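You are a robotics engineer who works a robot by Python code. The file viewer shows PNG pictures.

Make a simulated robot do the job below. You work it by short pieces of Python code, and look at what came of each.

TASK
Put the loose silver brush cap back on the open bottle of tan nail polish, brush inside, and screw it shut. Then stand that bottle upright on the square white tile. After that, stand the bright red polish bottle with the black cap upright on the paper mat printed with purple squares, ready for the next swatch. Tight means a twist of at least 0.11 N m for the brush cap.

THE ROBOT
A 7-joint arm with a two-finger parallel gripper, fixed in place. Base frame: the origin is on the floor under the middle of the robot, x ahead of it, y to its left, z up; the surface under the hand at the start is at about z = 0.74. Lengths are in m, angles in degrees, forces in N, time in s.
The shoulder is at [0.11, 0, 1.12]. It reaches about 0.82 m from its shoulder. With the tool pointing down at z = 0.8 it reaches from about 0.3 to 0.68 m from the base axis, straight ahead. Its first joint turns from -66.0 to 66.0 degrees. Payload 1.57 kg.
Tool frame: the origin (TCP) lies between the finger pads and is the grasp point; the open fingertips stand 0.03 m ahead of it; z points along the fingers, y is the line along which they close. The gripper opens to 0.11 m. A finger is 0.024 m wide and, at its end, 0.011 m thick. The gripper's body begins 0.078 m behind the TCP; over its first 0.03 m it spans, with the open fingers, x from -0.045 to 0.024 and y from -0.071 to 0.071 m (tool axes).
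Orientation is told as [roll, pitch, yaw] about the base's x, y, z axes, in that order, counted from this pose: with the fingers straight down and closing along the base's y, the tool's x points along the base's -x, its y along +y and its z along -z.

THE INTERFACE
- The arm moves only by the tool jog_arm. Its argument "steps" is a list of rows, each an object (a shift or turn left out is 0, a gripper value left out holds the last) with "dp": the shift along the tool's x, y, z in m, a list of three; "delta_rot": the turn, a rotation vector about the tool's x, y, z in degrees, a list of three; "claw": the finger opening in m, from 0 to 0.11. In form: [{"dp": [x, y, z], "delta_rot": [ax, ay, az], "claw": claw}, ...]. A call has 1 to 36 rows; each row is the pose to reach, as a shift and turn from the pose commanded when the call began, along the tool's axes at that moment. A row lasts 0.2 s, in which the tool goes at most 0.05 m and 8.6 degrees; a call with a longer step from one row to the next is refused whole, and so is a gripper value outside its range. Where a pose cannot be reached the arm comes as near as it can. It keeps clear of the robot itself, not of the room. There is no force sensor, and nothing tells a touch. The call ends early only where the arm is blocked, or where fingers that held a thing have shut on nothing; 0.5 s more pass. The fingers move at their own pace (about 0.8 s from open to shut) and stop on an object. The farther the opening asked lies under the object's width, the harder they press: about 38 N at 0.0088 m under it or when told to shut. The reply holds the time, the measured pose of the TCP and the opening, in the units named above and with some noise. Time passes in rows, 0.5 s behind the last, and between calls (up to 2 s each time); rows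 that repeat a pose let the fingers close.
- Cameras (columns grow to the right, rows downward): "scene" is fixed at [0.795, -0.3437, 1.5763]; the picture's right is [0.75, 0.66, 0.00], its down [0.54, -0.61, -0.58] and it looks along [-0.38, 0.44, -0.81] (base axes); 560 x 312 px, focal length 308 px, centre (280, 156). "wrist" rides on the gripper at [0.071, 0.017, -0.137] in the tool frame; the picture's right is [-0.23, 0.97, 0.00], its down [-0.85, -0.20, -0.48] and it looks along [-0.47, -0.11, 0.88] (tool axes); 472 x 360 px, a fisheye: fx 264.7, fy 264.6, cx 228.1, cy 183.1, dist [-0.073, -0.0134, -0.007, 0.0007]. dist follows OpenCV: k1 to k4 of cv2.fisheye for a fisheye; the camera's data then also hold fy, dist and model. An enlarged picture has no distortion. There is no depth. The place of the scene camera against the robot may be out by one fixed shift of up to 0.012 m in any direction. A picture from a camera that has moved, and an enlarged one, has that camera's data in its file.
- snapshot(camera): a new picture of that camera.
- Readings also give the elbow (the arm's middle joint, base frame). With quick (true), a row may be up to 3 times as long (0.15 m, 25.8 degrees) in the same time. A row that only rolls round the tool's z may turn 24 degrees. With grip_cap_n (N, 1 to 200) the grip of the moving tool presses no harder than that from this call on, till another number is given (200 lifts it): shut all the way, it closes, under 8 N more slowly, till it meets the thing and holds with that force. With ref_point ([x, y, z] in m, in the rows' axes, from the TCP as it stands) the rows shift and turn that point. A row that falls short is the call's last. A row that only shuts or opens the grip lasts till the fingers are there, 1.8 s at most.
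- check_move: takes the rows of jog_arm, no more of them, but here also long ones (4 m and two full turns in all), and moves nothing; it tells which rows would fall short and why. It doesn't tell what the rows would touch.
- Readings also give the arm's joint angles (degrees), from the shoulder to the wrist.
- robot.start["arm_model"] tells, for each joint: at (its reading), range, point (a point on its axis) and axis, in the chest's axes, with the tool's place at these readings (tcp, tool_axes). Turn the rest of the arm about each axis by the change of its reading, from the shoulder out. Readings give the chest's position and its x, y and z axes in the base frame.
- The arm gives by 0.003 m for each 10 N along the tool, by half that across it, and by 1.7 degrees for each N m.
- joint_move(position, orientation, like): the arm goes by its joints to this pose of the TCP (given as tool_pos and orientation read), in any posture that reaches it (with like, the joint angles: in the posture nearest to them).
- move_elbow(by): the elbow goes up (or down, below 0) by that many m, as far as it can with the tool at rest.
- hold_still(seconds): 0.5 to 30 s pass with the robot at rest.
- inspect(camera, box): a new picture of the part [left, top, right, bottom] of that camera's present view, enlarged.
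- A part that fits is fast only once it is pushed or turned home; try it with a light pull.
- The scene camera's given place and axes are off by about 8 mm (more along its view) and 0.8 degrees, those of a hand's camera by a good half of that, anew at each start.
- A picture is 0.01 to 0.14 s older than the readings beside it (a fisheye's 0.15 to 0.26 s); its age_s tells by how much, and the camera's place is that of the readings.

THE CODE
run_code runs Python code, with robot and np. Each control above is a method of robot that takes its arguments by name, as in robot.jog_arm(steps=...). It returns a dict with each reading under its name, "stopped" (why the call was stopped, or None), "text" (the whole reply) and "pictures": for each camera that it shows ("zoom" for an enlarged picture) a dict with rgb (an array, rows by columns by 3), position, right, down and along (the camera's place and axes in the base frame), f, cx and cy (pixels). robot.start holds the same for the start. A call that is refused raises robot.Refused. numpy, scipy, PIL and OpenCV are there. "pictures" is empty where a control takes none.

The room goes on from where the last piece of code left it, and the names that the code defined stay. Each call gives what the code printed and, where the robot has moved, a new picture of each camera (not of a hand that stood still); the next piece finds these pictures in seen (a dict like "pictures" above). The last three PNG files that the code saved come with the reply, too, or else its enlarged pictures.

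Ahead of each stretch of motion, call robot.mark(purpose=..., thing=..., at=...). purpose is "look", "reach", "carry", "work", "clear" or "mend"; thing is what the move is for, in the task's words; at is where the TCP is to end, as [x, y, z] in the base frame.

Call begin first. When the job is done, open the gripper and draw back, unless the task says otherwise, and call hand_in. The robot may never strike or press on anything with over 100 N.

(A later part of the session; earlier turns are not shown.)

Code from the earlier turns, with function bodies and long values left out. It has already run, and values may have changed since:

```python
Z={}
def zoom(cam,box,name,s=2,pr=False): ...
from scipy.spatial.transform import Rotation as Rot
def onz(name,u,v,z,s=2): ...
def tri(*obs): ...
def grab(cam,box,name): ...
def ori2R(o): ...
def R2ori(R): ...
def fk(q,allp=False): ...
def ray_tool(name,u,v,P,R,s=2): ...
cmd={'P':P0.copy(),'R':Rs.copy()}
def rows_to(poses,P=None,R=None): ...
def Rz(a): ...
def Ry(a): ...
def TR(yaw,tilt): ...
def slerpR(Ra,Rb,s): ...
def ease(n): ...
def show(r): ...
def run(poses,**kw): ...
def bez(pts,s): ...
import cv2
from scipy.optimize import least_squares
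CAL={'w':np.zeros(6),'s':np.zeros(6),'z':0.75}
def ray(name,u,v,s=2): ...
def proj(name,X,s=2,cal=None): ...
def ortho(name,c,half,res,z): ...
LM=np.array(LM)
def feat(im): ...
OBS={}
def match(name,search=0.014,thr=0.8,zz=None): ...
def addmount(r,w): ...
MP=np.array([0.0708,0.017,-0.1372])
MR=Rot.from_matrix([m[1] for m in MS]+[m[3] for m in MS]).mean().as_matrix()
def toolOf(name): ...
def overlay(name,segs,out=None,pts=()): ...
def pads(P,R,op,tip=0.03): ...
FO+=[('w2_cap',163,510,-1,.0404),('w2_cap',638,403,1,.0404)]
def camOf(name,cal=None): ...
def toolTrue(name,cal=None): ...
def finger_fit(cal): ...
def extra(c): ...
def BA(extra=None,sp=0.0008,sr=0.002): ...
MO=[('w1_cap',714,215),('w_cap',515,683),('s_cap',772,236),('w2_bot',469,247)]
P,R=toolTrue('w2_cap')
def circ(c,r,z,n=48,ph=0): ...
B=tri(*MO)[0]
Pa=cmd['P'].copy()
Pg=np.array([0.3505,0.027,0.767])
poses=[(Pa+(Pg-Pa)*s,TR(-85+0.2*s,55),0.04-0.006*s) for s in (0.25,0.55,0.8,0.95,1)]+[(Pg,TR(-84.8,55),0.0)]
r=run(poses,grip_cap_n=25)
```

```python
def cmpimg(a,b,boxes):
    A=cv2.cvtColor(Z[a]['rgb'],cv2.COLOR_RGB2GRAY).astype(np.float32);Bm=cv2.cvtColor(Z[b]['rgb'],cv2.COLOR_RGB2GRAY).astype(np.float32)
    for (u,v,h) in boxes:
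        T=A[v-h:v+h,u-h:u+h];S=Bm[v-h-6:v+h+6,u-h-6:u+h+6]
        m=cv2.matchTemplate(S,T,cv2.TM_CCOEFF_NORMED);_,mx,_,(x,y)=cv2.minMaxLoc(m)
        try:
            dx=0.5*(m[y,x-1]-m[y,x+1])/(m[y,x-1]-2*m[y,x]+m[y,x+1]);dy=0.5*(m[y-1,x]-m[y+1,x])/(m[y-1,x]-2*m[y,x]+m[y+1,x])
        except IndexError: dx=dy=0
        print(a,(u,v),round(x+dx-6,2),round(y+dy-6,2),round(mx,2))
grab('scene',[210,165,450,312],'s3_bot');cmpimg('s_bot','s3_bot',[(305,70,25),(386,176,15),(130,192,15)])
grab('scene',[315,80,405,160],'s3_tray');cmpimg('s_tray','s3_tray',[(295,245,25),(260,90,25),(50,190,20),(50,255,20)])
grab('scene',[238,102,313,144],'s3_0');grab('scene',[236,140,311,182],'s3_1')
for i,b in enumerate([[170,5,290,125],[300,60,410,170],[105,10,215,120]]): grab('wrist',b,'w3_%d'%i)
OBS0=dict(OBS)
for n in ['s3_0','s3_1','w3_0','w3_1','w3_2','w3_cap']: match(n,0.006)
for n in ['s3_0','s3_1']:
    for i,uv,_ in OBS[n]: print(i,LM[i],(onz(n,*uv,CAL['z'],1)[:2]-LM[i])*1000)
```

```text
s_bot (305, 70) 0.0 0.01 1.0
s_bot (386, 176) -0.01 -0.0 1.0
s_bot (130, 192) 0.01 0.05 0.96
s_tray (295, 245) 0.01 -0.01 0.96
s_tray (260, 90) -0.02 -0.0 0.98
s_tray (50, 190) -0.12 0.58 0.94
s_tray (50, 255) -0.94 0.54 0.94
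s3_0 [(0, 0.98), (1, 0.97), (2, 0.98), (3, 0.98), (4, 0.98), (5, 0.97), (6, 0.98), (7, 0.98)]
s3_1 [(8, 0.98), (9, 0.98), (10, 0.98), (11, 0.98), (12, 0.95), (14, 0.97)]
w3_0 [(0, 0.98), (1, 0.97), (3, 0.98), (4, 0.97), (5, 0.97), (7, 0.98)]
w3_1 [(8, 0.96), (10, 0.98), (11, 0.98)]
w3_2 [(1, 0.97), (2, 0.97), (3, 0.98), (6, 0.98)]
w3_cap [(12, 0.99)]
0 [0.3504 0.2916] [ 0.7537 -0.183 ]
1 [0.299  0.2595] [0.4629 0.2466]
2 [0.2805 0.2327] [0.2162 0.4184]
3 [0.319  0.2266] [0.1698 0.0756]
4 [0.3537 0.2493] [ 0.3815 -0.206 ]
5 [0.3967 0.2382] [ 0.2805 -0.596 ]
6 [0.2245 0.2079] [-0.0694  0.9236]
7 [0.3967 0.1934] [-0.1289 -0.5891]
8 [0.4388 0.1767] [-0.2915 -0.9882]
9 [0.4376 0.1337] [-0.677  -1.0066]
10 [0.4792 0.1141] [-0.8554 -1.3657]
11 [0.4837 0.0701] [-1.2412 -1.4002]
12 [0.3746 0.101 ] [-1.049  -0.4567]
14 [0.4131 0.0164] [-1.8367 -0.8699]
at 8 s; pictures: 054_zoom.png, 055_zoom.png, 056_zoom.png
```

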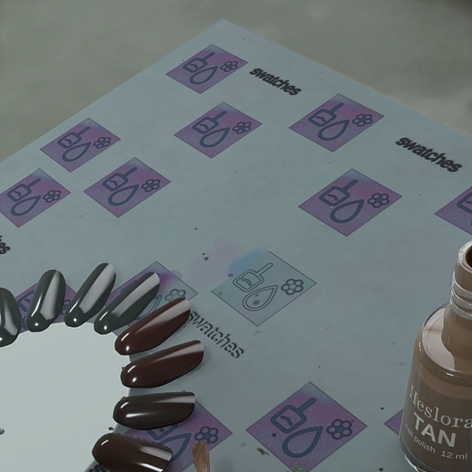

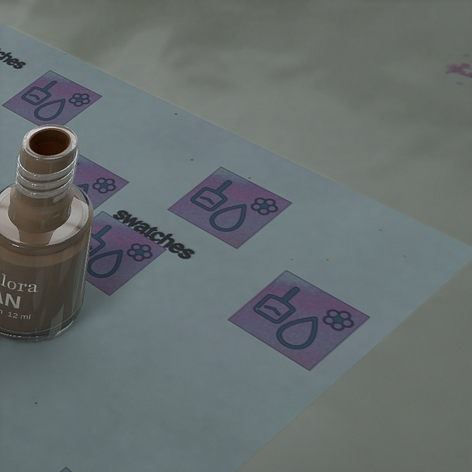

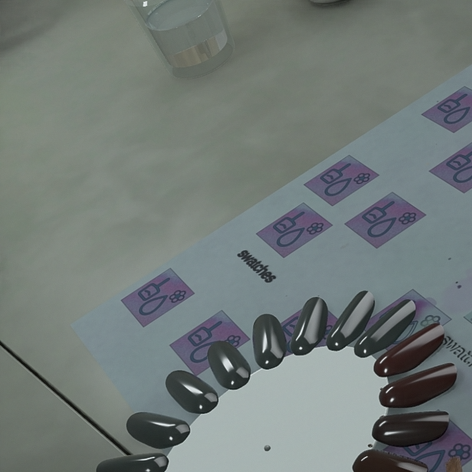

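```python
def update_mat(names):
    A=[];Bp=[]
    for n in names:
        for i,uv,_ in OBS[n]: A.append(LM[i]);Bp.append(onz(n,*uv,CAL['z'],1)[:2])
    A=np.array(A);Bp=np.array(Bp);ca,cb=A.mean(0),Bp.mean(0)
    H=(A-ca).T@(Bp-cb);th=np.arctan2(H[0,1]-H[1,0],H[0,0]+H[1,1]);R2=Rz(np.degrees(th))[:2,:2]
    T=lambda X:(np.array(X)-ca)@R2.T+cb
    print('mat turn',np.degrees(th),'shift',(cb-ca)*1000,'rms',np.sqrt(((T(A)-Bp)**2).mean())*1000)
    LM[:]=T(LM);return T
LM_start=LM.copy()
T=update_mat(['s3_0','s3_1']);B[:2]=T(B[:2]);print('B',B)
def localize(view,sp=0.001,sr=0.003):
    names=[n for n in OBS if n.split('_')[0]==view and OBS[n]]
    def f(v):
        c=dict(CAL);c['V']={view:v};out=[v[:3]/sp,v[3:]/sr]
        for n in names:
            X=np.array([[*LM[i],CAL['z']] for i,_,_ in OBS[n]]);out.append((proj(n,X,1,c)-np.array([o[1] for o in OBS[n]])).ravel()/0.25)
        return np.concatenate(out)
    s=least_squares(f,np.zeros(6),x_scale=0.001,loss='soft_l1',f_scale=2);CAL['V'][view]=s.x
    P,R=toolTrue(names[0]);print(view,'corr',s.x*1000,'rms px',np.sqrt((f(s.x)[6:]**2).mean())*0.25,'\n tool',P,R2ori(R),'minus cmd',(P-cmd['P'])*1000)
    return P,R
P3,R3=localize('w3')
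tip=tri(('w3_cap',381,224),('s3_cap',611,211));bb=tri(('w3_cap',391,317),('s3_cap',580,243));print(tip,bb)
for a,b in [((341,447),(499,270)),((425,423),(529,281)),((503,433),(553,310))]:
    X,e=tri(('w3_cap',*a),('s3_cap',*b));print(X,e,R3.T@(X-P3))
print('mouth',tri(('s3_cap',843,265),('w3_1',49*2,143*2)))
def capmodel(M,a,up,L=0.037):
    # M: centre of the cap's open end, a: axis toward brush
    a=a/np.linalg.norm(a);u=up-a*(up@a);u/=np.linalg.norm(u);w=np.cross(a,u);t=np.radians(22.5+45*np.arange(9))
    ring=lambda c,r:c+r/np.cos(np.pi/8)*(np.outer(np.cos(t),u)+np.outer(np.sin(t),w))
    return [ring(M,0.0094),ring(M-a*0.035,0.0102),[M,M+a*0.0312]]
CO=[('w3_cap',0,7,341,447),('w3_cap',0,0,425,423),('w3_cap',0,1,503,433),('w3_cap',0,6,305,495),('w3_cap',1,7,380,790),('w3_cap',1,0,477,768),('s3_cap',0,7,499,270),('s3_cap',0,0,529,281),('s3_cap',0,1,553,310),('w3_cap',2,1,381,224),('s3_cap',2,1,611,211)]
def capx(x):
    Rr=Rot.from_rotvec(x[3:6]).as_matrix();return x[:3],Rr@[0,1.,0],Rr@[0,0,1.]
def f(x):
    m=capmodel(*capx(x));return np.concatenate([proj(n,m[k][j])-[u,v] for n,k,j,u,v in CO])
s=least_squares(f,[0.3477,0.0608,0.7495,0,0,0.09],x_scale=0.001);print(s.x,np.degrees(s.x[3:]),s.fun)
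M,a,up=capx(s.x);cM=R3.T@(M-P3);cA=R3.T@a;cU=R3.T@up;print('in tool',cM,cA,cU,np.degrees(np.arctan2(cA[0],cA[2])))
overlay('w3_cap',capmodel(M,a,up)+pads(P3,R3,0.02));overlay('s3_cap',capmodel(M,a,up)+pads(P3,R3,0.02))
```

```text
mat turn -0.5251743013777164 shift [-0.2775 -0.4284] rms 0.03409464821491581
B [0.4135 0.088  0.7947]
w3 corr [-0.0331  1.0594  1.071   0.3871  1.6422 -0.2246] rms px 0.11879106953249054 
 tool [0.3512 0.028  0.7662] [  0.0172  55.0959 -84.6264] minus cmd [ 0.7462  1.0295 -0.7686]
(array([0.3464, 0.09  , 0.7531]), [0.0003, 0.0003]) (array([0.3466, 0.08  , 0.7513]), [0.0001, 0.0001])
[0.3435 0.0591 0.7602] [0.0003, 0.0003] [ 0.0132 -0.0048  0.0294]
[0.3511 0.0603 0.761 ] [0.0002, 0.0002] [0.0142 0.0028 0.0294]
[0.3575 0.0607 0.7568] [0.0002, 0.0002] [0.0106 0.0093 0.0315]
mouth (array([0.4138, 0.0888, 0.7939]), [0.0001, 0.0001])
[ 0.3485  0.0602  0.7514  0.0018 -0.1314  0.0886] [ 0.1017 -7.5259  5.0766] [ 0.6802 -2.7323 -1.0199 -4.1387 -1.4112  1.2955  2.763  -1.8025 -1.2021  4.9609  1.2796  0.7189  1.9152 -3.5462  0.3373  0.0882  0.4374 -1.2531 -0.8796
  4.8664  2.2269 -1.2967]
in tool [0.0063 0.0003 0.035 ] [0.5689 0.0051 0.8224] [ 0.8157 -0.1307 -0.5635] 34.672646049219395
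at 8 s; pictures: w3_cap.png, s3_cap.png
```

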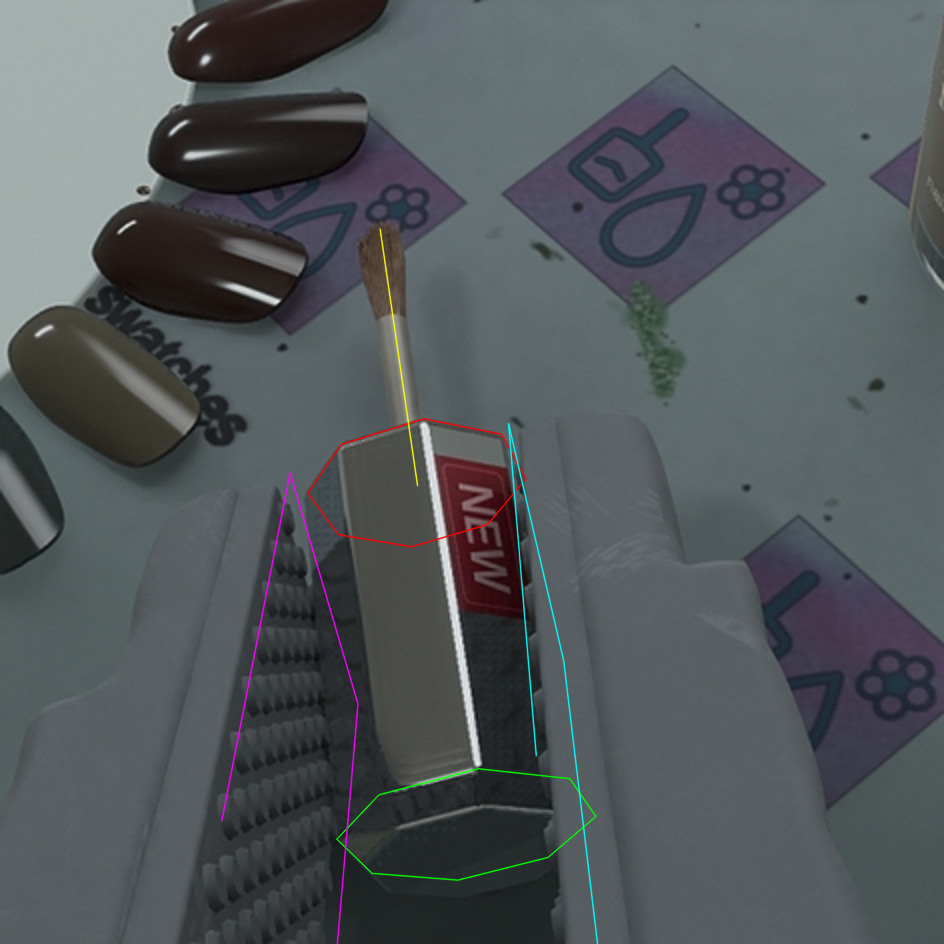

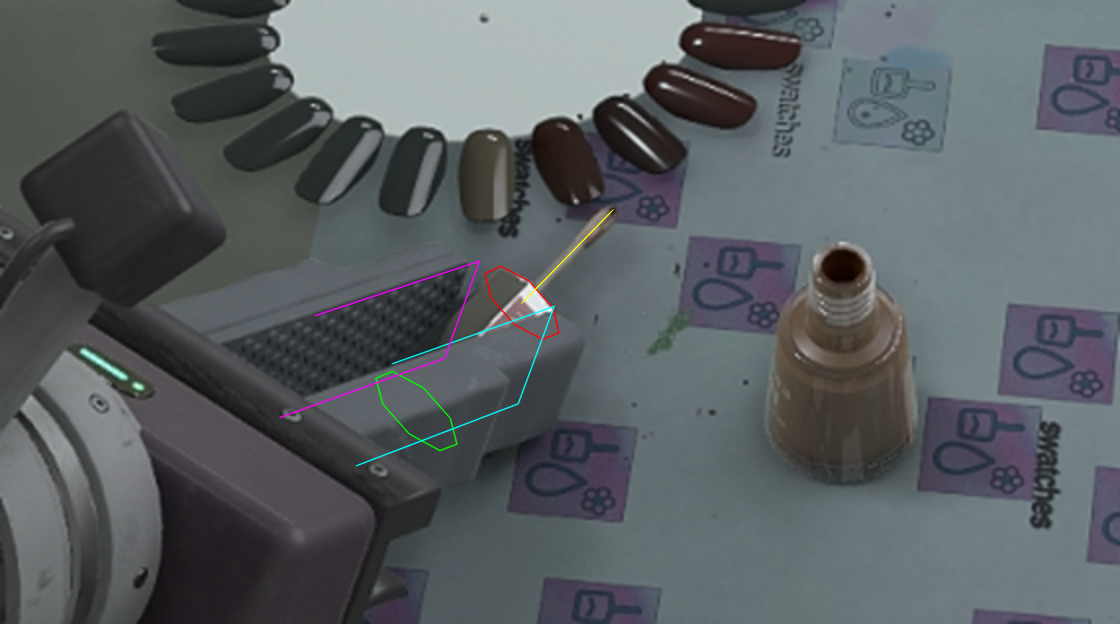

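```python
B=np.array([0.4137,0.0885,0.7943])
def pose_for_M(Mw,R): return (np.array(Mw)-R@cM,R)
M0=cmd['P']+cmd['R']@cM
M1=B+[0,0,0.0312+0.009]
poses=[]
n=20
for t in np.arange(1,n+1)/n:
    s=0.25*t+0.75*(3*t*t-2*t**3)
    tr=np.clip((t-0.05)/0.85,0,1);sr=0.5*tr+0.5*(3*tr*tr-2*tr**3)
    poses.append(pose_for_M(bez([M0,M0+[0,0,0.13],M1+[0,0,0.045],M1],s),TR(-84.8+39.8*sr,55-89.7*sr)))
for p in poses[::2]: print(p[0],'tip',p[0]+p[1]@(cM+cA*0.0312),'cam',p[0]+p[1]@MP)
ck=robot.check_move(steps=rows_to(poses+[pose_for_M(B-[0,0,0.018],TR(-45,-34.7)),pose_for_M(B-[0,0,0.018],TR(-90,-34.7))]))['text'];print(ck)
if ck.startswith('every'):
    robot.mark(purpose='carry',thing='silver brush cap to the open tan bottle',at=pose_for_M(B-[0,0,0.012],TR(-45,-34.7))[0].tolist())
    r=run(poses)
    zoom('wrist',[175,75,265,165],'w4_cap');addmount(r,Z['w4_cap'])
    zoom('scene',[250,118,310,163],'s4_cap')
```

```text
[0.3506 0.027  0.7739] tip [0.3452 0.0902 0.7588] cam [ 0.374  -0.0429  0.9106]
[0.3532 0.0298 0.8005] tip [0.3448 0.0904 0.7778] cam [ 0.3779 -0.0218  0.9449]
[0.359  0.0357 0.8335] tip [0.3471 0.0908 0.8007] cam [0.382  0.011  0.9851]
[0.3682 0.0452 0.8641] tip [0.3537 0.0915 0.8204] cam [0.3836 0.0529 1.0184]
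[0.3795 0.0577 0.8861] tip [0.3649 0.0922 0.8327] cam [0.3803 0.0983 1.036 ]
[0.3905 0.071  0.8967] tip [0.3788 0.0925 0.8363] cam [0.3708 0.1404 1.0343]
[0.3987 0.083  0.8966] tip [0.3929 0.0921 0.8323] cam [0.3563 0.1731 1.0158]
[0.4028 0.0919 0.8887] tip [0.4042 0.0909 0.8236] cam [0.3397 0.1941 0.9872]
[0.4033 0.0971 0.8778] tip [0.4114 0.0892 0.8136] cam [0.3244 0.2045 0.9576]
[0.403  0.0987 0.8692] tip [0.4138 0.0886 0.8057] cam [0.3187 0.2071 0.9417]
would fall short: row 16, 17, 18, 19, 20, 21, 22 (row 16: joint 1 at its end (1 is at the shoulder); short by 0.008 m and 7.0 degrees; another posture of the arm reaches the last pose)
at 8 s; pictures: scene, wrist
```

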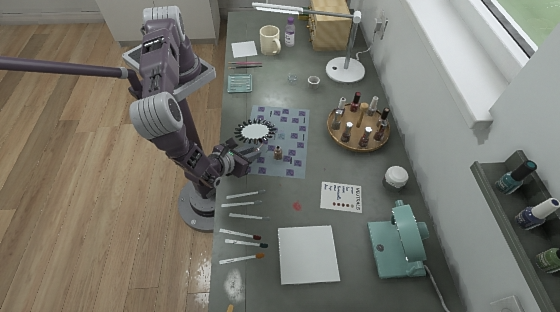

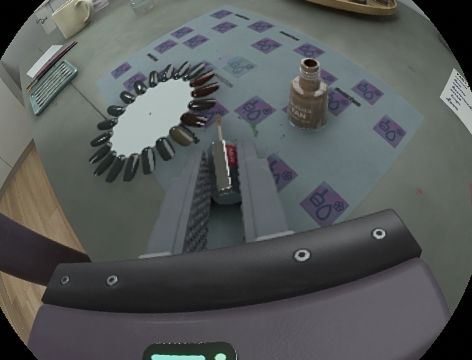

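```python
def carry_path(yaw,n=20,h=0.13):
    poses=[]
    for t in np.arange(1,n+1)/n:
        s=0.25*t+0.75*(3*t*t-2*t**3)
        tr=np.clip((t-0.05)/0.85,0,1);sr=0.5*tr+0.5*(3*tr*tr-2*tr**3)
        poses.append(pose_for_M(bez([M0,M0+[0,0,h],M1+[0,0,0.045],M1],s),TR(-84.8+(yaw+84.8)*sr,55-89.7*sr)))
    return poses
for yaw in(-130,-110,-85,-70,-55,-20,0,20,45,70,90):
    ps=carry_path(yaw,26)
    print(yaw,robot.check_move(steps=rows_to(ps+[pose_for_M(B-[0,0,0.018],TR(yaw,-34.7)),pose_for_M(B-[0,0,0.018],TR(yaw-25,-34.7)),pose_for_M(B-[0,0,0.018],TR(yaw-50,-34.7))]))['text'])
def ik(P,R,q0,w=None):
    q=np.array(q0,float)
    for _ in range(30):
        def e(q):
            p,r_=fk(q);return np.r_[P-p,0.3*Rot.from_matrix(R@r_.T).as_rotvec()]
        e0=e(q)
        if np.linalg.norm(e0)<1e-5:break
        J=np.array([(e0-e(q+d*1e-3))/1e-3 for d in np.eye(7)]).T;q=q+np.linalg.pinv(J)@e0
    return q
for yaw in(-85,-45,0,45,90):
    q=r['joint angles']
    for p in carry_path(yaw,26): q=ik(p[0],p[1],q)
    print(yaw,q.round(0))
```

```text
-130 every row is in reach
-110 every row is in reach
-85 every row is in reach
-70 every row is in reach
-55 would fall short: row 20, 21, 22, 23, 24, 25, 26, 27, 28 (row 20: joint 1 at its end (1 is at the shoulder); short by 0.004 m and 3.0 degrees; another posture of the arm reaches the last pose)
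-20 every row is in reach
0 would fall short: row 23, 24, 25, 26, 27 (row 23: joint 4 at its end (1 is at the shoulder); short by 0.005 m and 4.0 degrees; another posture of the arm reaches the last pose)
20 would fall short: row 22, 23, 24, 25, 26, 27, 28 (row 22: joint 4 at its end (1 is at the shoulder); short by 0.006 m and 6.0 degrees; another posture of the arm reaches the last pose)
45 would fall short: row 28, 29 (row 28: joint 2, 4 at its end (1 is at the shoulder); short by 0.003 m and 10.0 degrees; another posture of the arm reaches the last pose)
70 would fall short: row 29 (row 29: joint 2, 4 at its end (1 is at the shoulder); short by 0.004 m and 8.0 degrees; no clear posture reaches the last pose from here; it does with the tool turned by [-12.0, -4.0, -9.0] degrees about the base axes)
90 every row is in reach
-85 [-75.  72. -47. 106.  29.  41. 104.]
-45 [-80.  65. -38. 129.  38.   1.  66.]
0 [-45.  60.  -2. 155.  25. -63.  28.]
45 [ -6.  55.   2. 158. -21. -63. -24.]
90 [ 36.  56.  34. 139. -82.  -6. -22.]
at 8 s; pictures: scene, wrist
```

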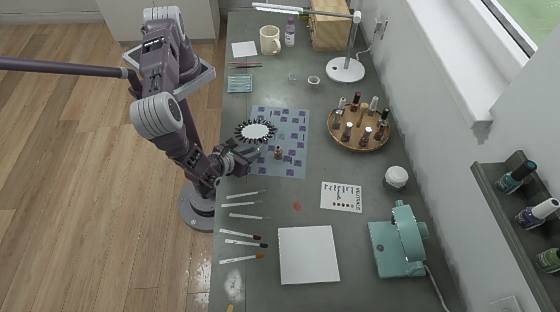

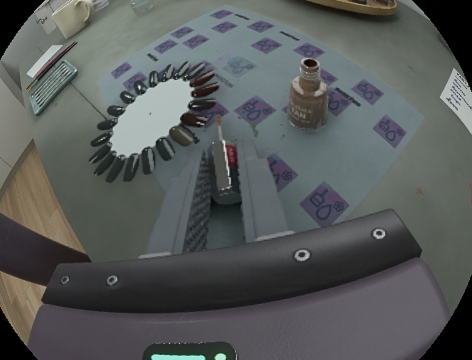

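```python
lb=onz('s_top',772,403,0.76);print('lamp base',lb)
for z in(1.0,1.05,1.1): print(z,'pole top',onz('s_top',838,100,z),'head',onz('s_top',515,62,z),onz('s_top',215,28,z))
poses=carry_path(-85,18)
for p in poses[::3]: print(p[0],'tip',p[0]+p[1]@(cM+cA*0.0312),'cam',p[0]+p[1]@MP,'wrist',p[0]-0.237*p[1][:,2])
print('wrist end',poses[-1][0]-0.237*poses[-1][1][:,2])
```

```text
lamp base [0.337 0.587 0.76 ]
1.0 pole top [0.3527 0.5534 1.    ] head [0.192  0.4616 1.    ] [0.0378 0.372  1.    ]
1.05 pole top [0.3922 0.4741 1.05  ] head [0.2456 0.3904 1.05  ] [0.105  0.3087 1.05  ]
1.1 pole top [0.4316 0.3948 1.1   ] head [0.2992 0.3192 1.1   ] [0.1721 0.2454 1.1   ]
[0.3506 0.0271 0.775 ] tip [0.3453 0.0903 0.7596] cam [ 0.3739 -0.0421  0.9121] wrist [ 0.3681 -0.1655  0.912 ]
[0.3541 0.0333 0.8242] tip [0.3493 0.0911 0.7944] cam [ 0.3743 -0.002   0.9741] wrist [ 0.3681 -0.122   1.0027]
[0.3677 0.0488 0.8739] tip [0.3642 0.0932 0.8262] cam [0.3833 0.0661 1.0275] wrist [ 0.3755 -0.0374  1.0945]
[0.3885 0.0711 0.897 ] tip [0.3868 0.0947 0.8362] cam [0.3991 0.1441 1.0337] wrist [0.3884 0.0727 1.134 ]
[0.4053 0.0913 0.8914] tip [0.4056 0.0929 0.8263] cam [0.4123 0.2062 0.9956] wrist [0.3981 0.173  1.1138]
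[0.4116 0.1026 0.8738] tip [0.4133 0.0886 0.8101] cam [0.4168 0.2391 0.9478] wrist [0.4001 0.2349 1.0701]
wrist end [0.4004 0.2375 1.0617]
at 8 s; pictures: none, as the robot has not moved
```

```python
robot.mark(purpose='carry',thing='silver brush cap to the open tan bottle',at=pose_for_M(B-[0,0,0.012],TR(-85,-34.7))[0].tolist())
r=run(poses)
```

```text
stopped None t 11.6 pos [0.4119, 0.1022, 0.867] ori [-0.3, -34.5, -84.8] open 0.0195 q [-62.2, 59.5, -23.4, 114.4, -10.1, 32.3, 140.1]
  cmd [0.4121 0.1031 0.8668] [  0.  -34.7 -85. ] err mm [-0.2494 -0.9396  0.1807]
at 12 s; pictures: scene, wrist
```

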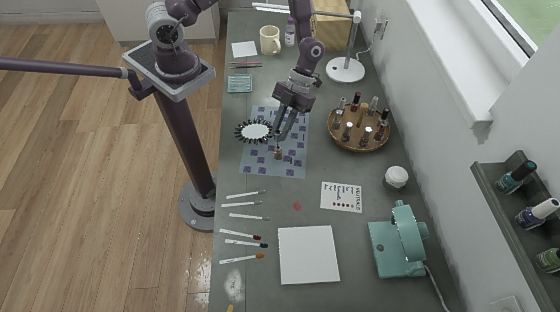

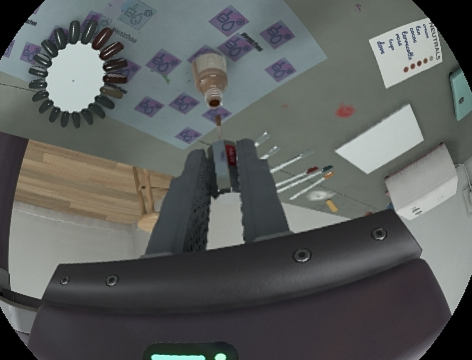

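```python
zoom('wrist',[175,75,265,165],'w4_cap',pr=True);addmount(r,Z['w4_cap'])
zoom('scene',[258,128,298,160],'s4_cap')
for i,b in enumerate([[125,45,235,155],[195,0,305,110]]): grab('wrist',b,'w4_%d'%i)
grab('scene',[236,140,311,182],'s4_1')
for n in ['s4_1','w4_0','w4_1','w4_cap']: match(n,0.006,0.9)
T=update_mat(['s4_1']);B[:2]=T(B[:2])
P4,R4=localize('w4')
overlay('w4_cap',capmodel(P4+R4@cM,R4@cA,R4@cU)+[circ(B,.0045,B[2]),[B,B+[0,0,0.04]]],'w4_ov')
```

```text
w4_cap (472, 472, 3) {'position': array([0.4168, 0.2395, 0.9392]), 'right': array([ 0.9872, -0.0988,  0.1257]), 'down': array([-0.157 , -0.4498,  0.8792]), 'along': array([-0.0303, -0.8877, -0.4595]), 'f': 1245.3, 'cx': 278.5, 'cy': 557.2, 'age_s': 0.243}
s4_1 [(8, 0.97), (9, 0.98), (10, 0.97), (11, 0.98), (12, 0.95), (13, 0.97), (14, 0.97), (15, 0.96)]
w4_0 [(12, 0.98), (13, 0.97), (15, 0.96)]
w4_1 [(9, 0.98), (10, 0.97), (11, 0.98)]
w4_cap [(15, 0.96)]
mat turn 0.03592211119775832 shift [0.0603 0.0798] rms 0.032620153206920376
w4 corr [ 2.8629  2.4663 -0.2327 -1.0931 -3.3783 -0.5409] rms px 0.1256242393284835 
 tool [0.4137 0.1013 0.8689] [ -0.3845 -34.4858 -84.7983] minus cmd [ 1.594  -1.8593  2.1112]
at 12 s; pictures: w4_cap.png, s4_cap.png, w4_ov.png
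```

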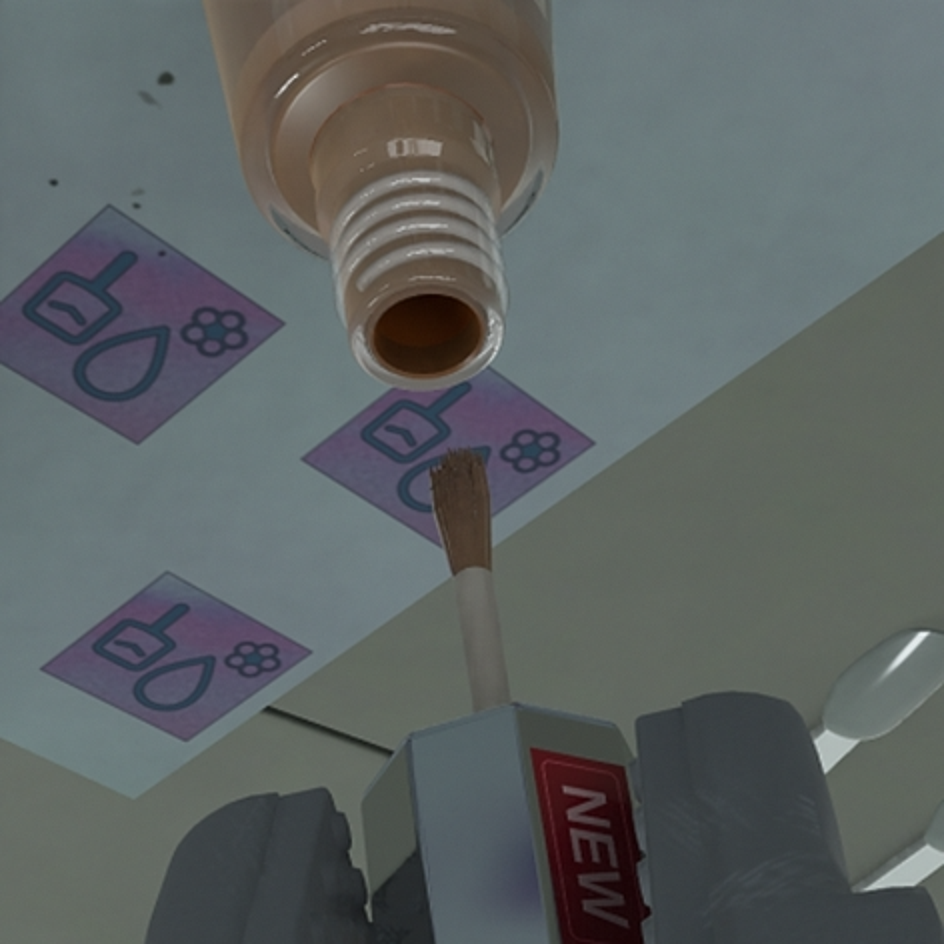

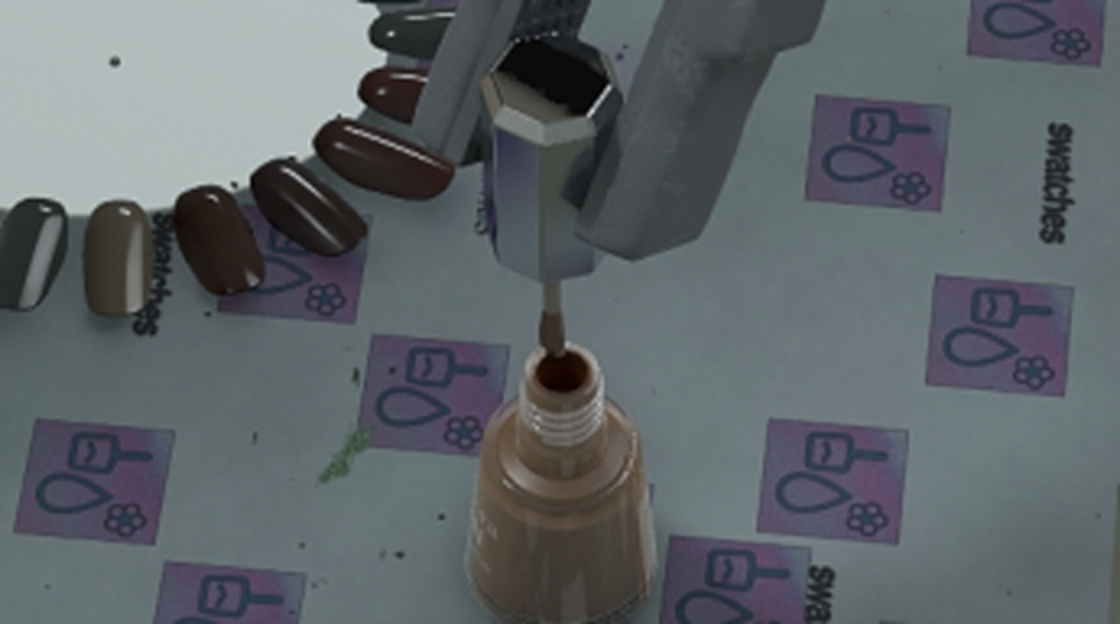

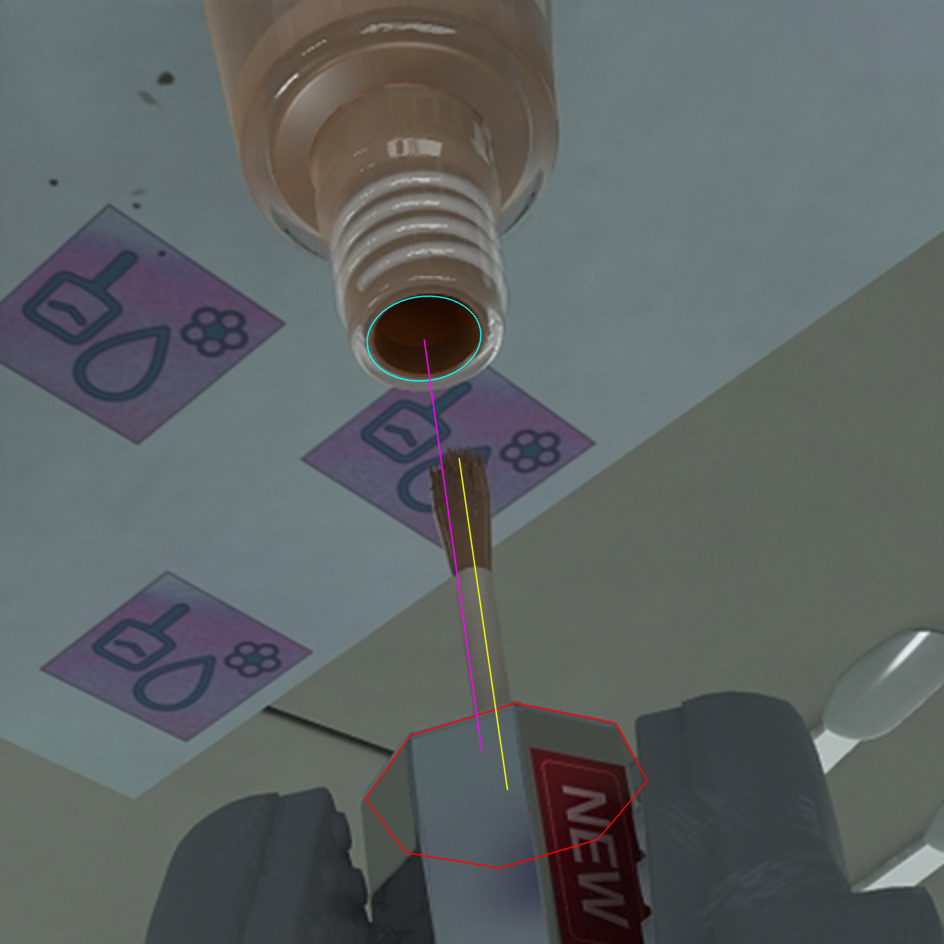

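```python
Bm=tri(('w4_cap',428,335),('s4_cap',562,371));print('mouth',Bm,B)
tp=tri(('w4_cap',459,455),('s4_cap',553,355));print('tip',tp,(tp[0]-Bm[0])*1000)
bb=tri(('w4_cap',474,576),('s4_cap',552,311));print('bb',bb,(bb[0]-Bm[0])*1000)
print('model M',(P4+R4@cM-Bm[0])*1000,'axis',R4@cA)
zoom('wrist',[190,105,290,205],'w4_c2')
overlay('w4_c2',capmodel(P4+R4@cM,R4@cA,R4@cU))
overlay('s4_cap',capmodel(P4+R4@cM,R4@cA,R4@cU)+[circ(Bm[0],.0045,Bm[0][2]),[Bm[0],Bm[0]+[0,0,0.08]]],'s4_ov')
```

```text
mouth (array([0.414 , 0.0887, 0.7941]), [0.0001, 0.0001]) [0.4138 0.0886 0.7943]
tip (array([0.4151, 0.0849, 0.8032]), [0.0001, 0.0001]) [ 1.135  -3.7502  9.1615]
bb (array([0.415 , 0.0846, 0.815 ]), [0.0002, 0.0002]) [ 1.0414 -4.0275 20.9737]
model M [ 1.1278 -1.9119 42.4796] axis [-0.0007  0.0032 -1.    ]
at 12 s; pictures: w4_c2.png, s4_ov.png
```

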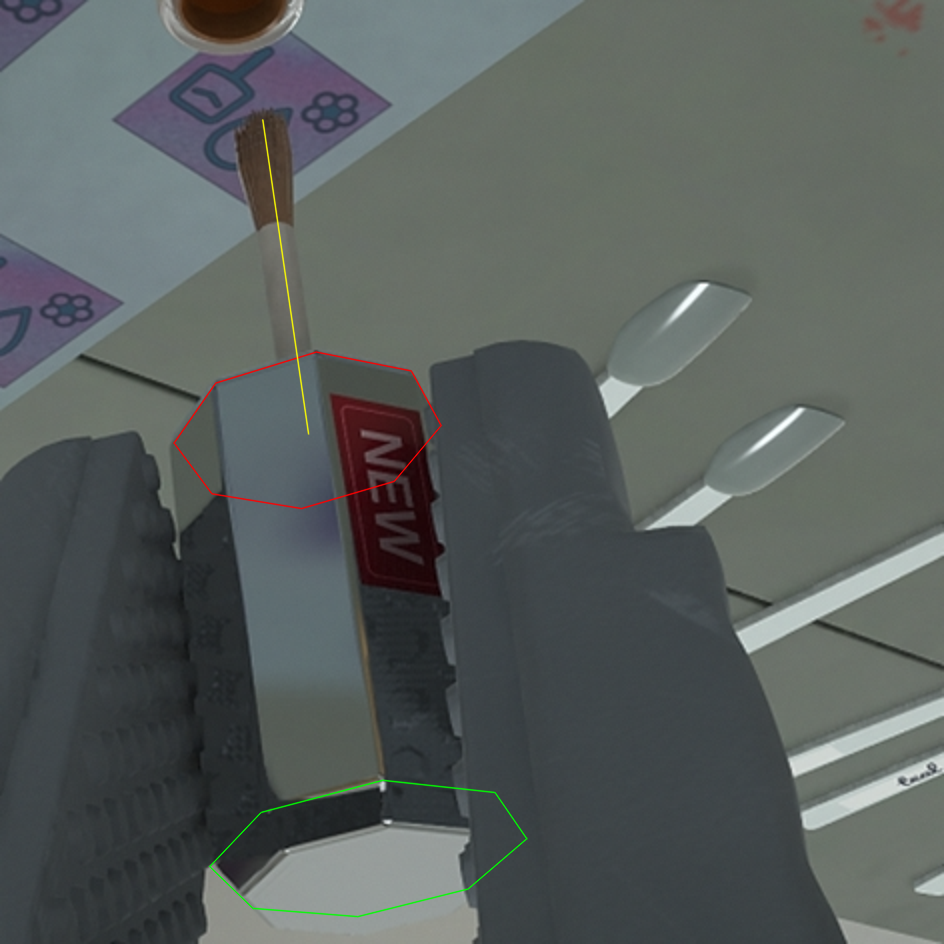

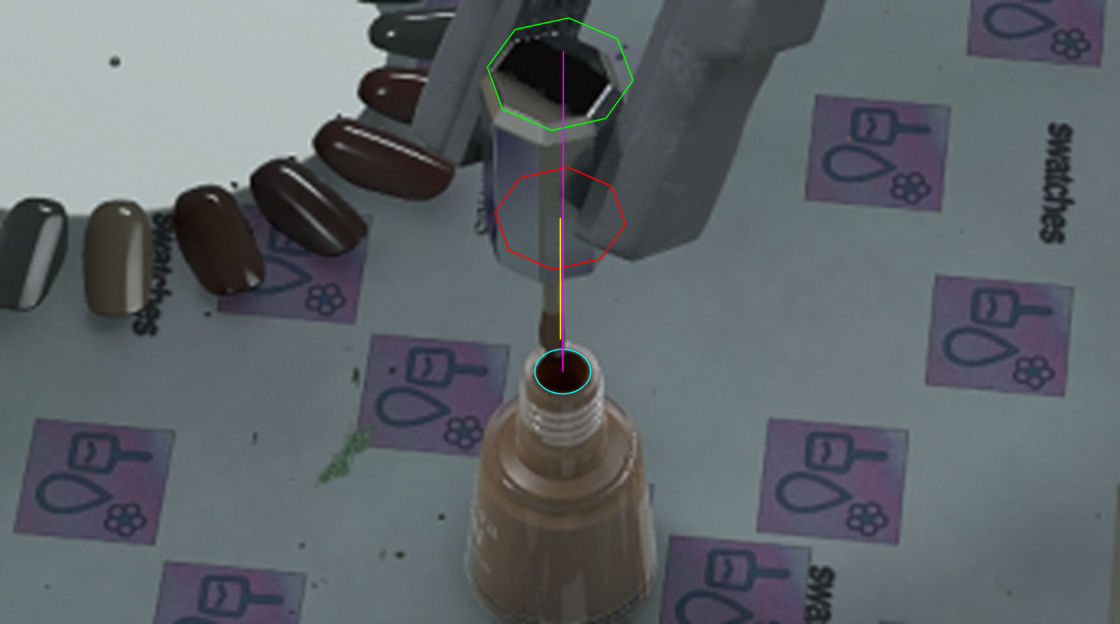

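```python
B=Bm[0].copy()
Pa=cmd['P'].copy();Rc=cmd['R'].copy();d=np.array([-0.0011,0.0036,0])
poses=[(Pa+d*k+[0,0,-z],Rc) for k,z in[(0.6,0.001),(1,0.003),(1,0.006),(1,0.011),(1,0.017),(1,0.023),(1,0.027),(1,0.029),(1,0.0295)]]
r=run(poses)
zoom('wrist',[175,85,265,175],'w5_cap');zoom('scene',[258,130,298,162],'s5_cap');
```

```text
stopped None t 13.7 pos [0.4122, 0.1063, 0.8393] ori [0.2, -34.7, -85.0] open 0.0195 q [-59.2, 62.8, -18.1, 113.7, -18.3, 30.3, 150.0]
  cmd [0.411  0.1067 0.8373] [  0.  -34.7 -85. ] err mm [ 1.1506 -0.4396  1.9807]
at 14 s; pictures: scene, wrist, w5_cap.png, s5_cap.png
```

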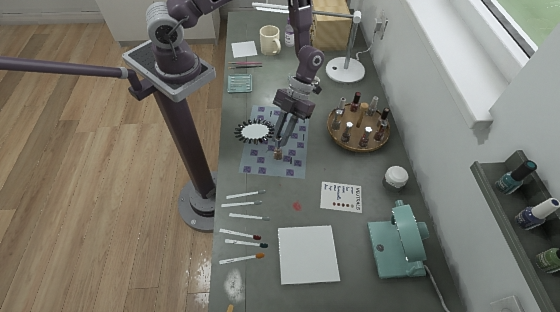

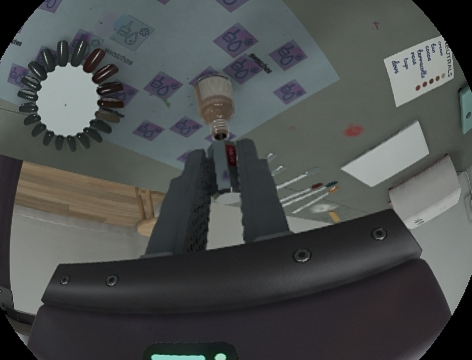

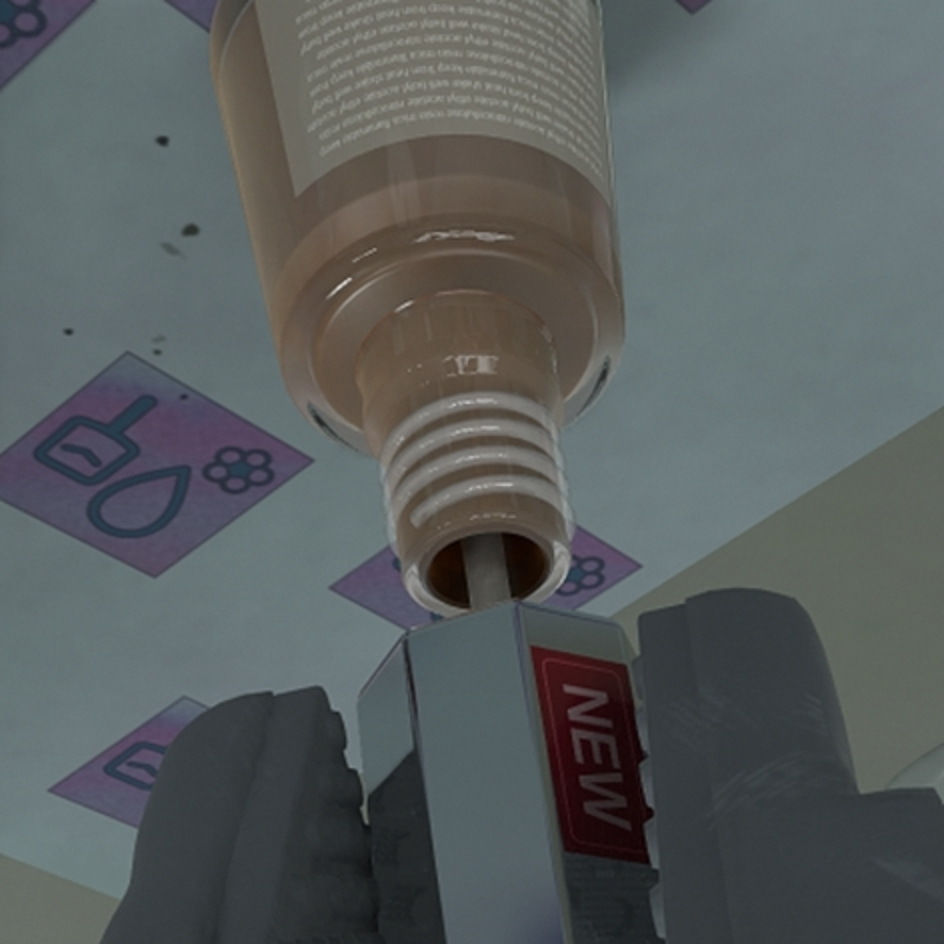

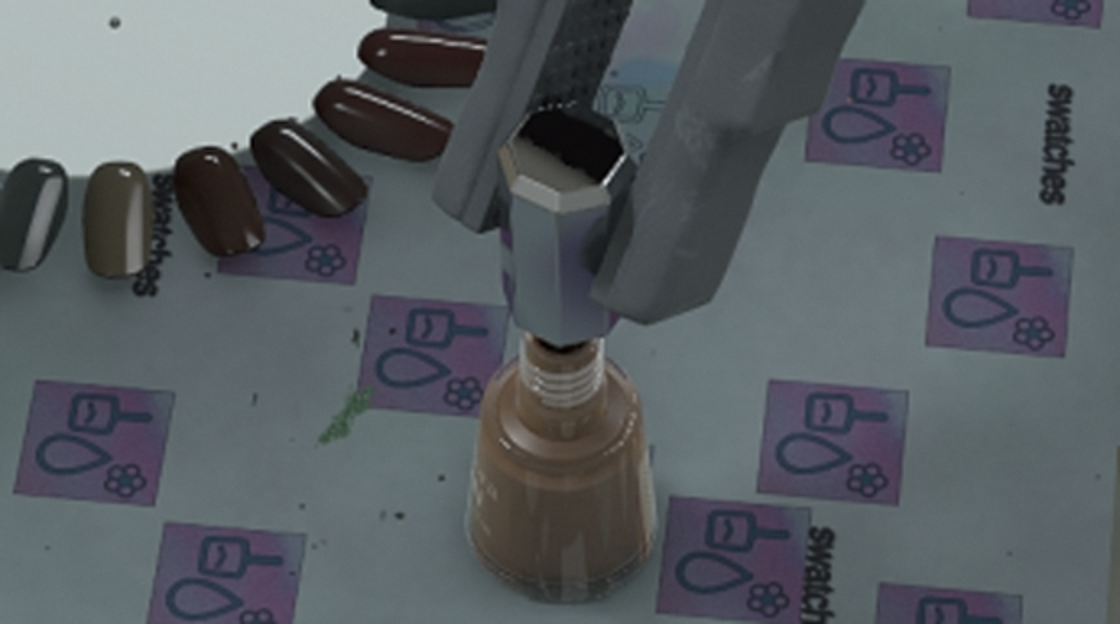

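```python
zoom('scene',[335,115,392,150],'s5_tray')
for i,b in enumerate([[125,50,235,160],[205,10,315,120]]): grab('wrist',b,'w5_%d'%i)
grab('wrist',[175,85,265,175],'w5_cap2');cmpimg('w5_cap','w5_cap2',[(240,240,30),(80,230,30)])
for n in ['w5_0','w5_1']: match(n,0.006,0.9)
P5,R5=localize('w5')
# cap pose from this wrist view and the scene view
m=capmodel(P5+R5@cM,R5@cA,R5@cU);print(proj('s5_cap',m[0]).round(0).tolist(),proj('s5_cap',m[1]).round(0).tolist())
print('mouth',tri(('w5_cap',486,570),('s4_cap',562,371)))
```

```text
w5_cap (240, 240) 0.0 0.02 1.0
w5_cap (80, 230) 0.01 0.01 1.0
w5_0 [(12, 0.98), (13, 0.97)]
w5_1 [(9, 0.94), (10, 0.95), (11, 0.97)]
w5 corr [ 0.9735  0.5944  3.6189  0.6958 -0.2223 -1.342 ] rms px 0.23593277062516907 
 tool [0.4124 0.1044 0.8376] [  0.0913 -34.7202 -84.9757] minus cmd [ 1.3348 -2.324   0.3217]
[[617.0, 255.0], [631.0, 292.0], [607.0, 326.0], [560.0, 336.0], [518.0, 318.0], [504.0, 280.0], [528.0, 247.0], [575.0, 236.0], [617.0, 255.0]] [[622.0, 114.0], [638.0, 154.0], [611.0, 192.0], [559.0, 203.0], [511.0, 183.0], [496.0, 142.0], [523.0, 105.0], [575.0, 93.0], [622.0, 114.0]]
mouth (array([0.4138, 0.0887, 0.794 ]), [0.0, 0.0])
at 14 s; pictures: s5_tray.png
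```

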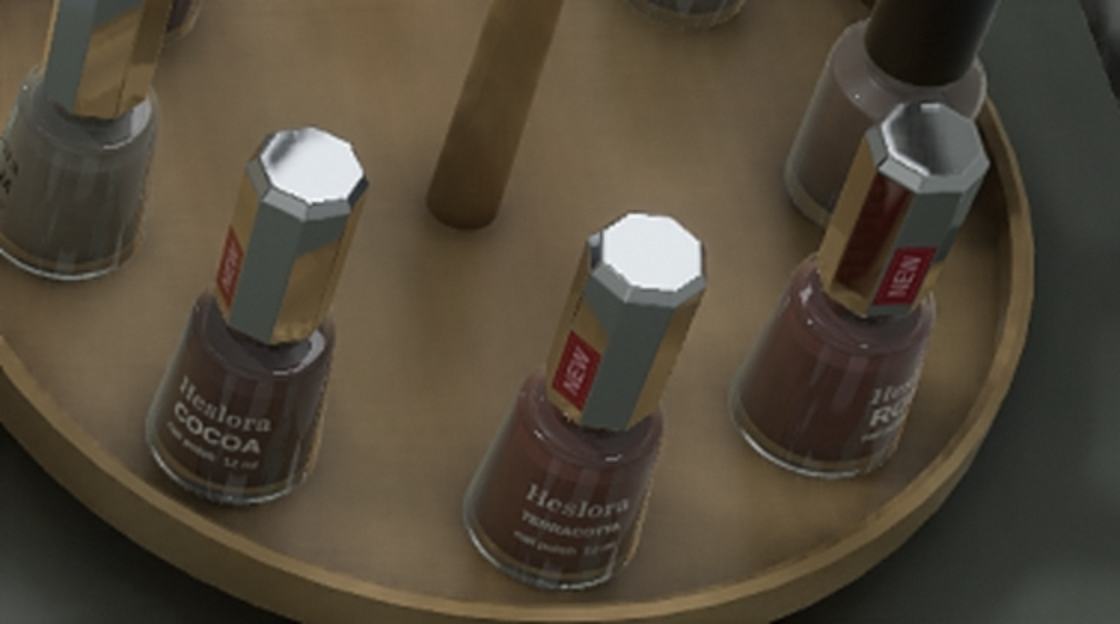

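```python
for nm,a,b in [('red',(272*2,53*2),(835,575)),('plum',(214*2,75*2),(568,531)),('cream',(197*2,125*2),(312,663))]: print(nm,tri(('s_tray',*a),('w_tray',*b)))
zt=tri(('s_tray',197*2,125*2),('w_tray',312,663))[0][2]
c=onz('s5_tray',651,251,zt);c2=onz('s5_tray',312,165,zt);print(c,c2)
segs=[]
for cc in(c,c2): segs+=[circ(cc,.009,zt),circ(cc,.0098,zt-0.037),circ(cc,.016,zt-0.077+0.003),circ(cc,.0135,zt-0.077+0.0325),[cc,cc-[0,0,.077]]]
overlay('s5_tray',segs)
Mw=B+[0,0,0.0405-0.0295]
overlay('s5_cap',capmodel(Mw,np.array([0,0,-1.]),R5@cU)+[circ(B,.016,CAL['z']+.003),circ(B,.0135,CAL['z']+.0325)])
overlay('w5_cap',capmodel(Mw,np.array([0,0,-1.]),R5@cU)+[circ(B,.0045,B[2]),circ(B,.0135,CAL['z']+.0325)])
```

```text
red (array([0.4884, 0.4114, 0.8408]), [0.0002, 0.0002])
plum (array([0.4653, 0.3577, 0.8387]), [0.0001, 0.0001])
cream (array([0.488 , 0.3012, 0.8377]), [0.0005, 0.0005])
[0.599  0.3033 0.8377] [0.5437 0.2804 0.8377]
at 14 s; pictures: s5_tray.png, s5_cap.png, w5_cap.png
```

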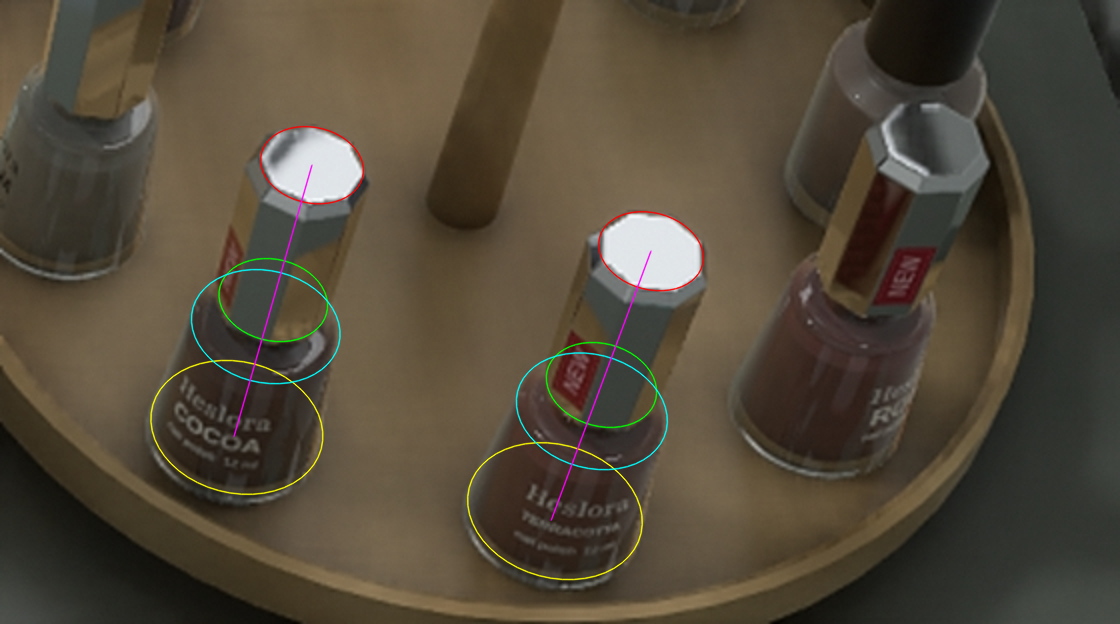

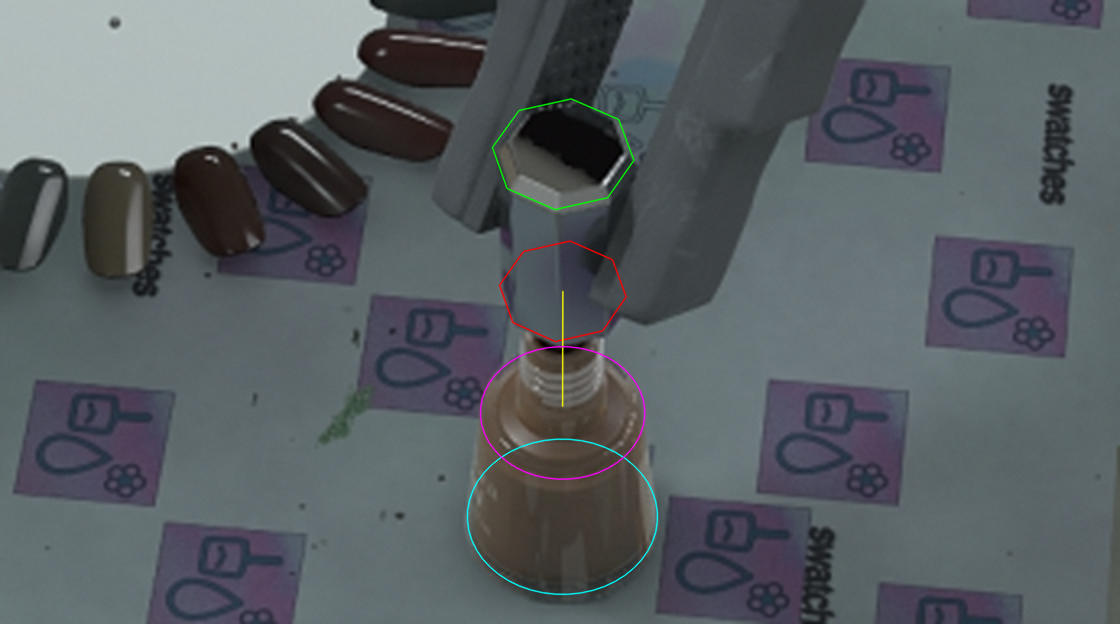

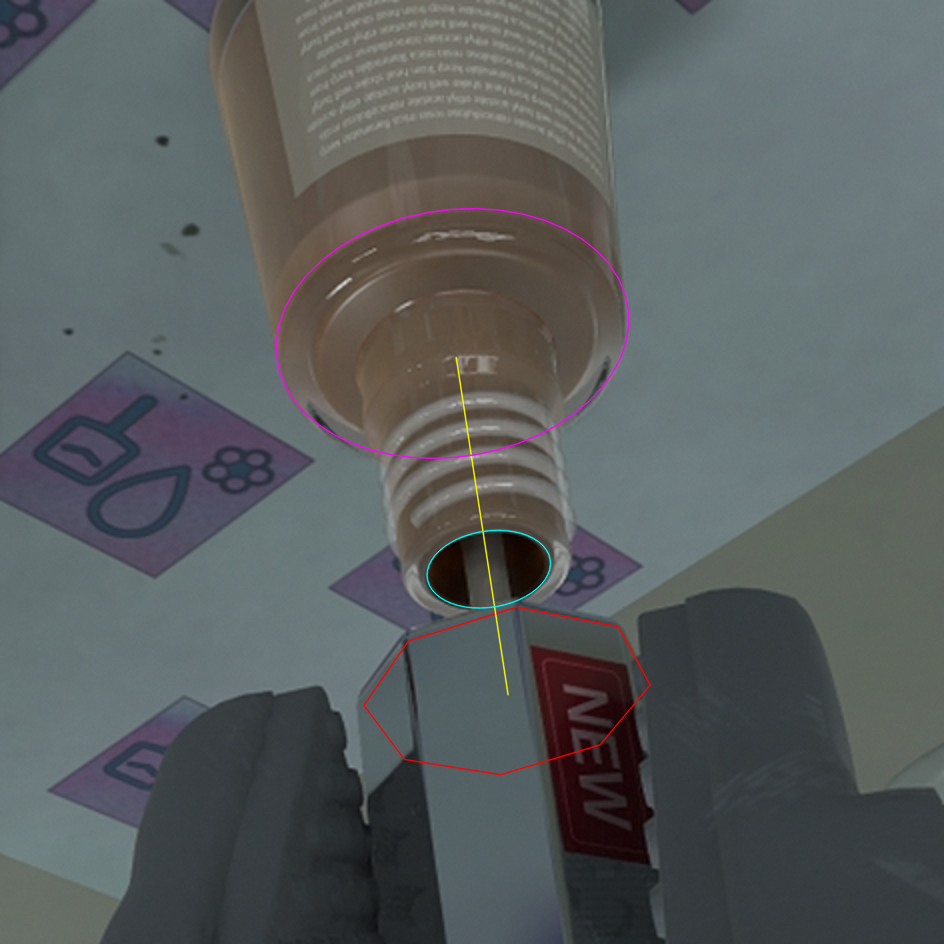

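```python
Pa=cmd['P'].copy()
poses=[(Pa+[0,0,-z],Rc) for z in(0.003,0.007,0.011,0.014,0.017,0.019,0.0205,0.021)]
r=run(poses)
zoom('wrist',[175,85,265,175],'w6_cap');zoom('scene',[258,130,298,162],'s6_cap')
for i,b in enumerate([[125,60,235,170],[205,20,315,130]]): grab('wrist',b,'w6_%d'%i)
for n in ['w6_0','w6_1']: match(n,0.006,0.9)
P6,R6=localize('w6');print('moved',(P6-P5)*1000)
cmpimg('w5_cap','w6_cap',[(290,360,25),(160,360,25)])
cmpimg('s5_cap','s6_cap',[(280,275,22),(415,220,25)])
```

```text
stopped None t 15.4 pos [0.4113, 0.1062, 0.8186] ori [0.2, -34.8, -85.0] open 0.0199 q [-59.3, 66.2, -18.0, 112.3, -17.8, 28.5, 150.7]
  cmd [0.411  0.1067 0.8163] [  0.  -34.7 -85. ] err mm [ 0.2506 -0.5396  2.2807]
w6_0 [(12, 0.98)]
w6_1 [(9, 0.96), (10, 0.91), (11, 0.98)]
w6 corr [ 2.0037 -0.4093  1.821   1.0599 -0.0196 -0.4208] rms px 0.26522060225124866 
 tool [0.4127 0.1053 0.8172] [  0.1366 -34.7504 -84.9605] minus cmd [ 1.6148 -1.4169  0.855 ]
moved [  0.28     0.9071 -20.4668]
w5_cap (290, 360) 0.1 0.04 0.98
w5_cap (160, 360) -0.09 0.0 0.97
s5_cap (280, 275) 2.17 -1.46 0.86
s5_cap (415, 220) -0.01 -0.07 0.96
at 17 s; pictures: scene, wrist, w6_cap.png, s6_cap.png
```

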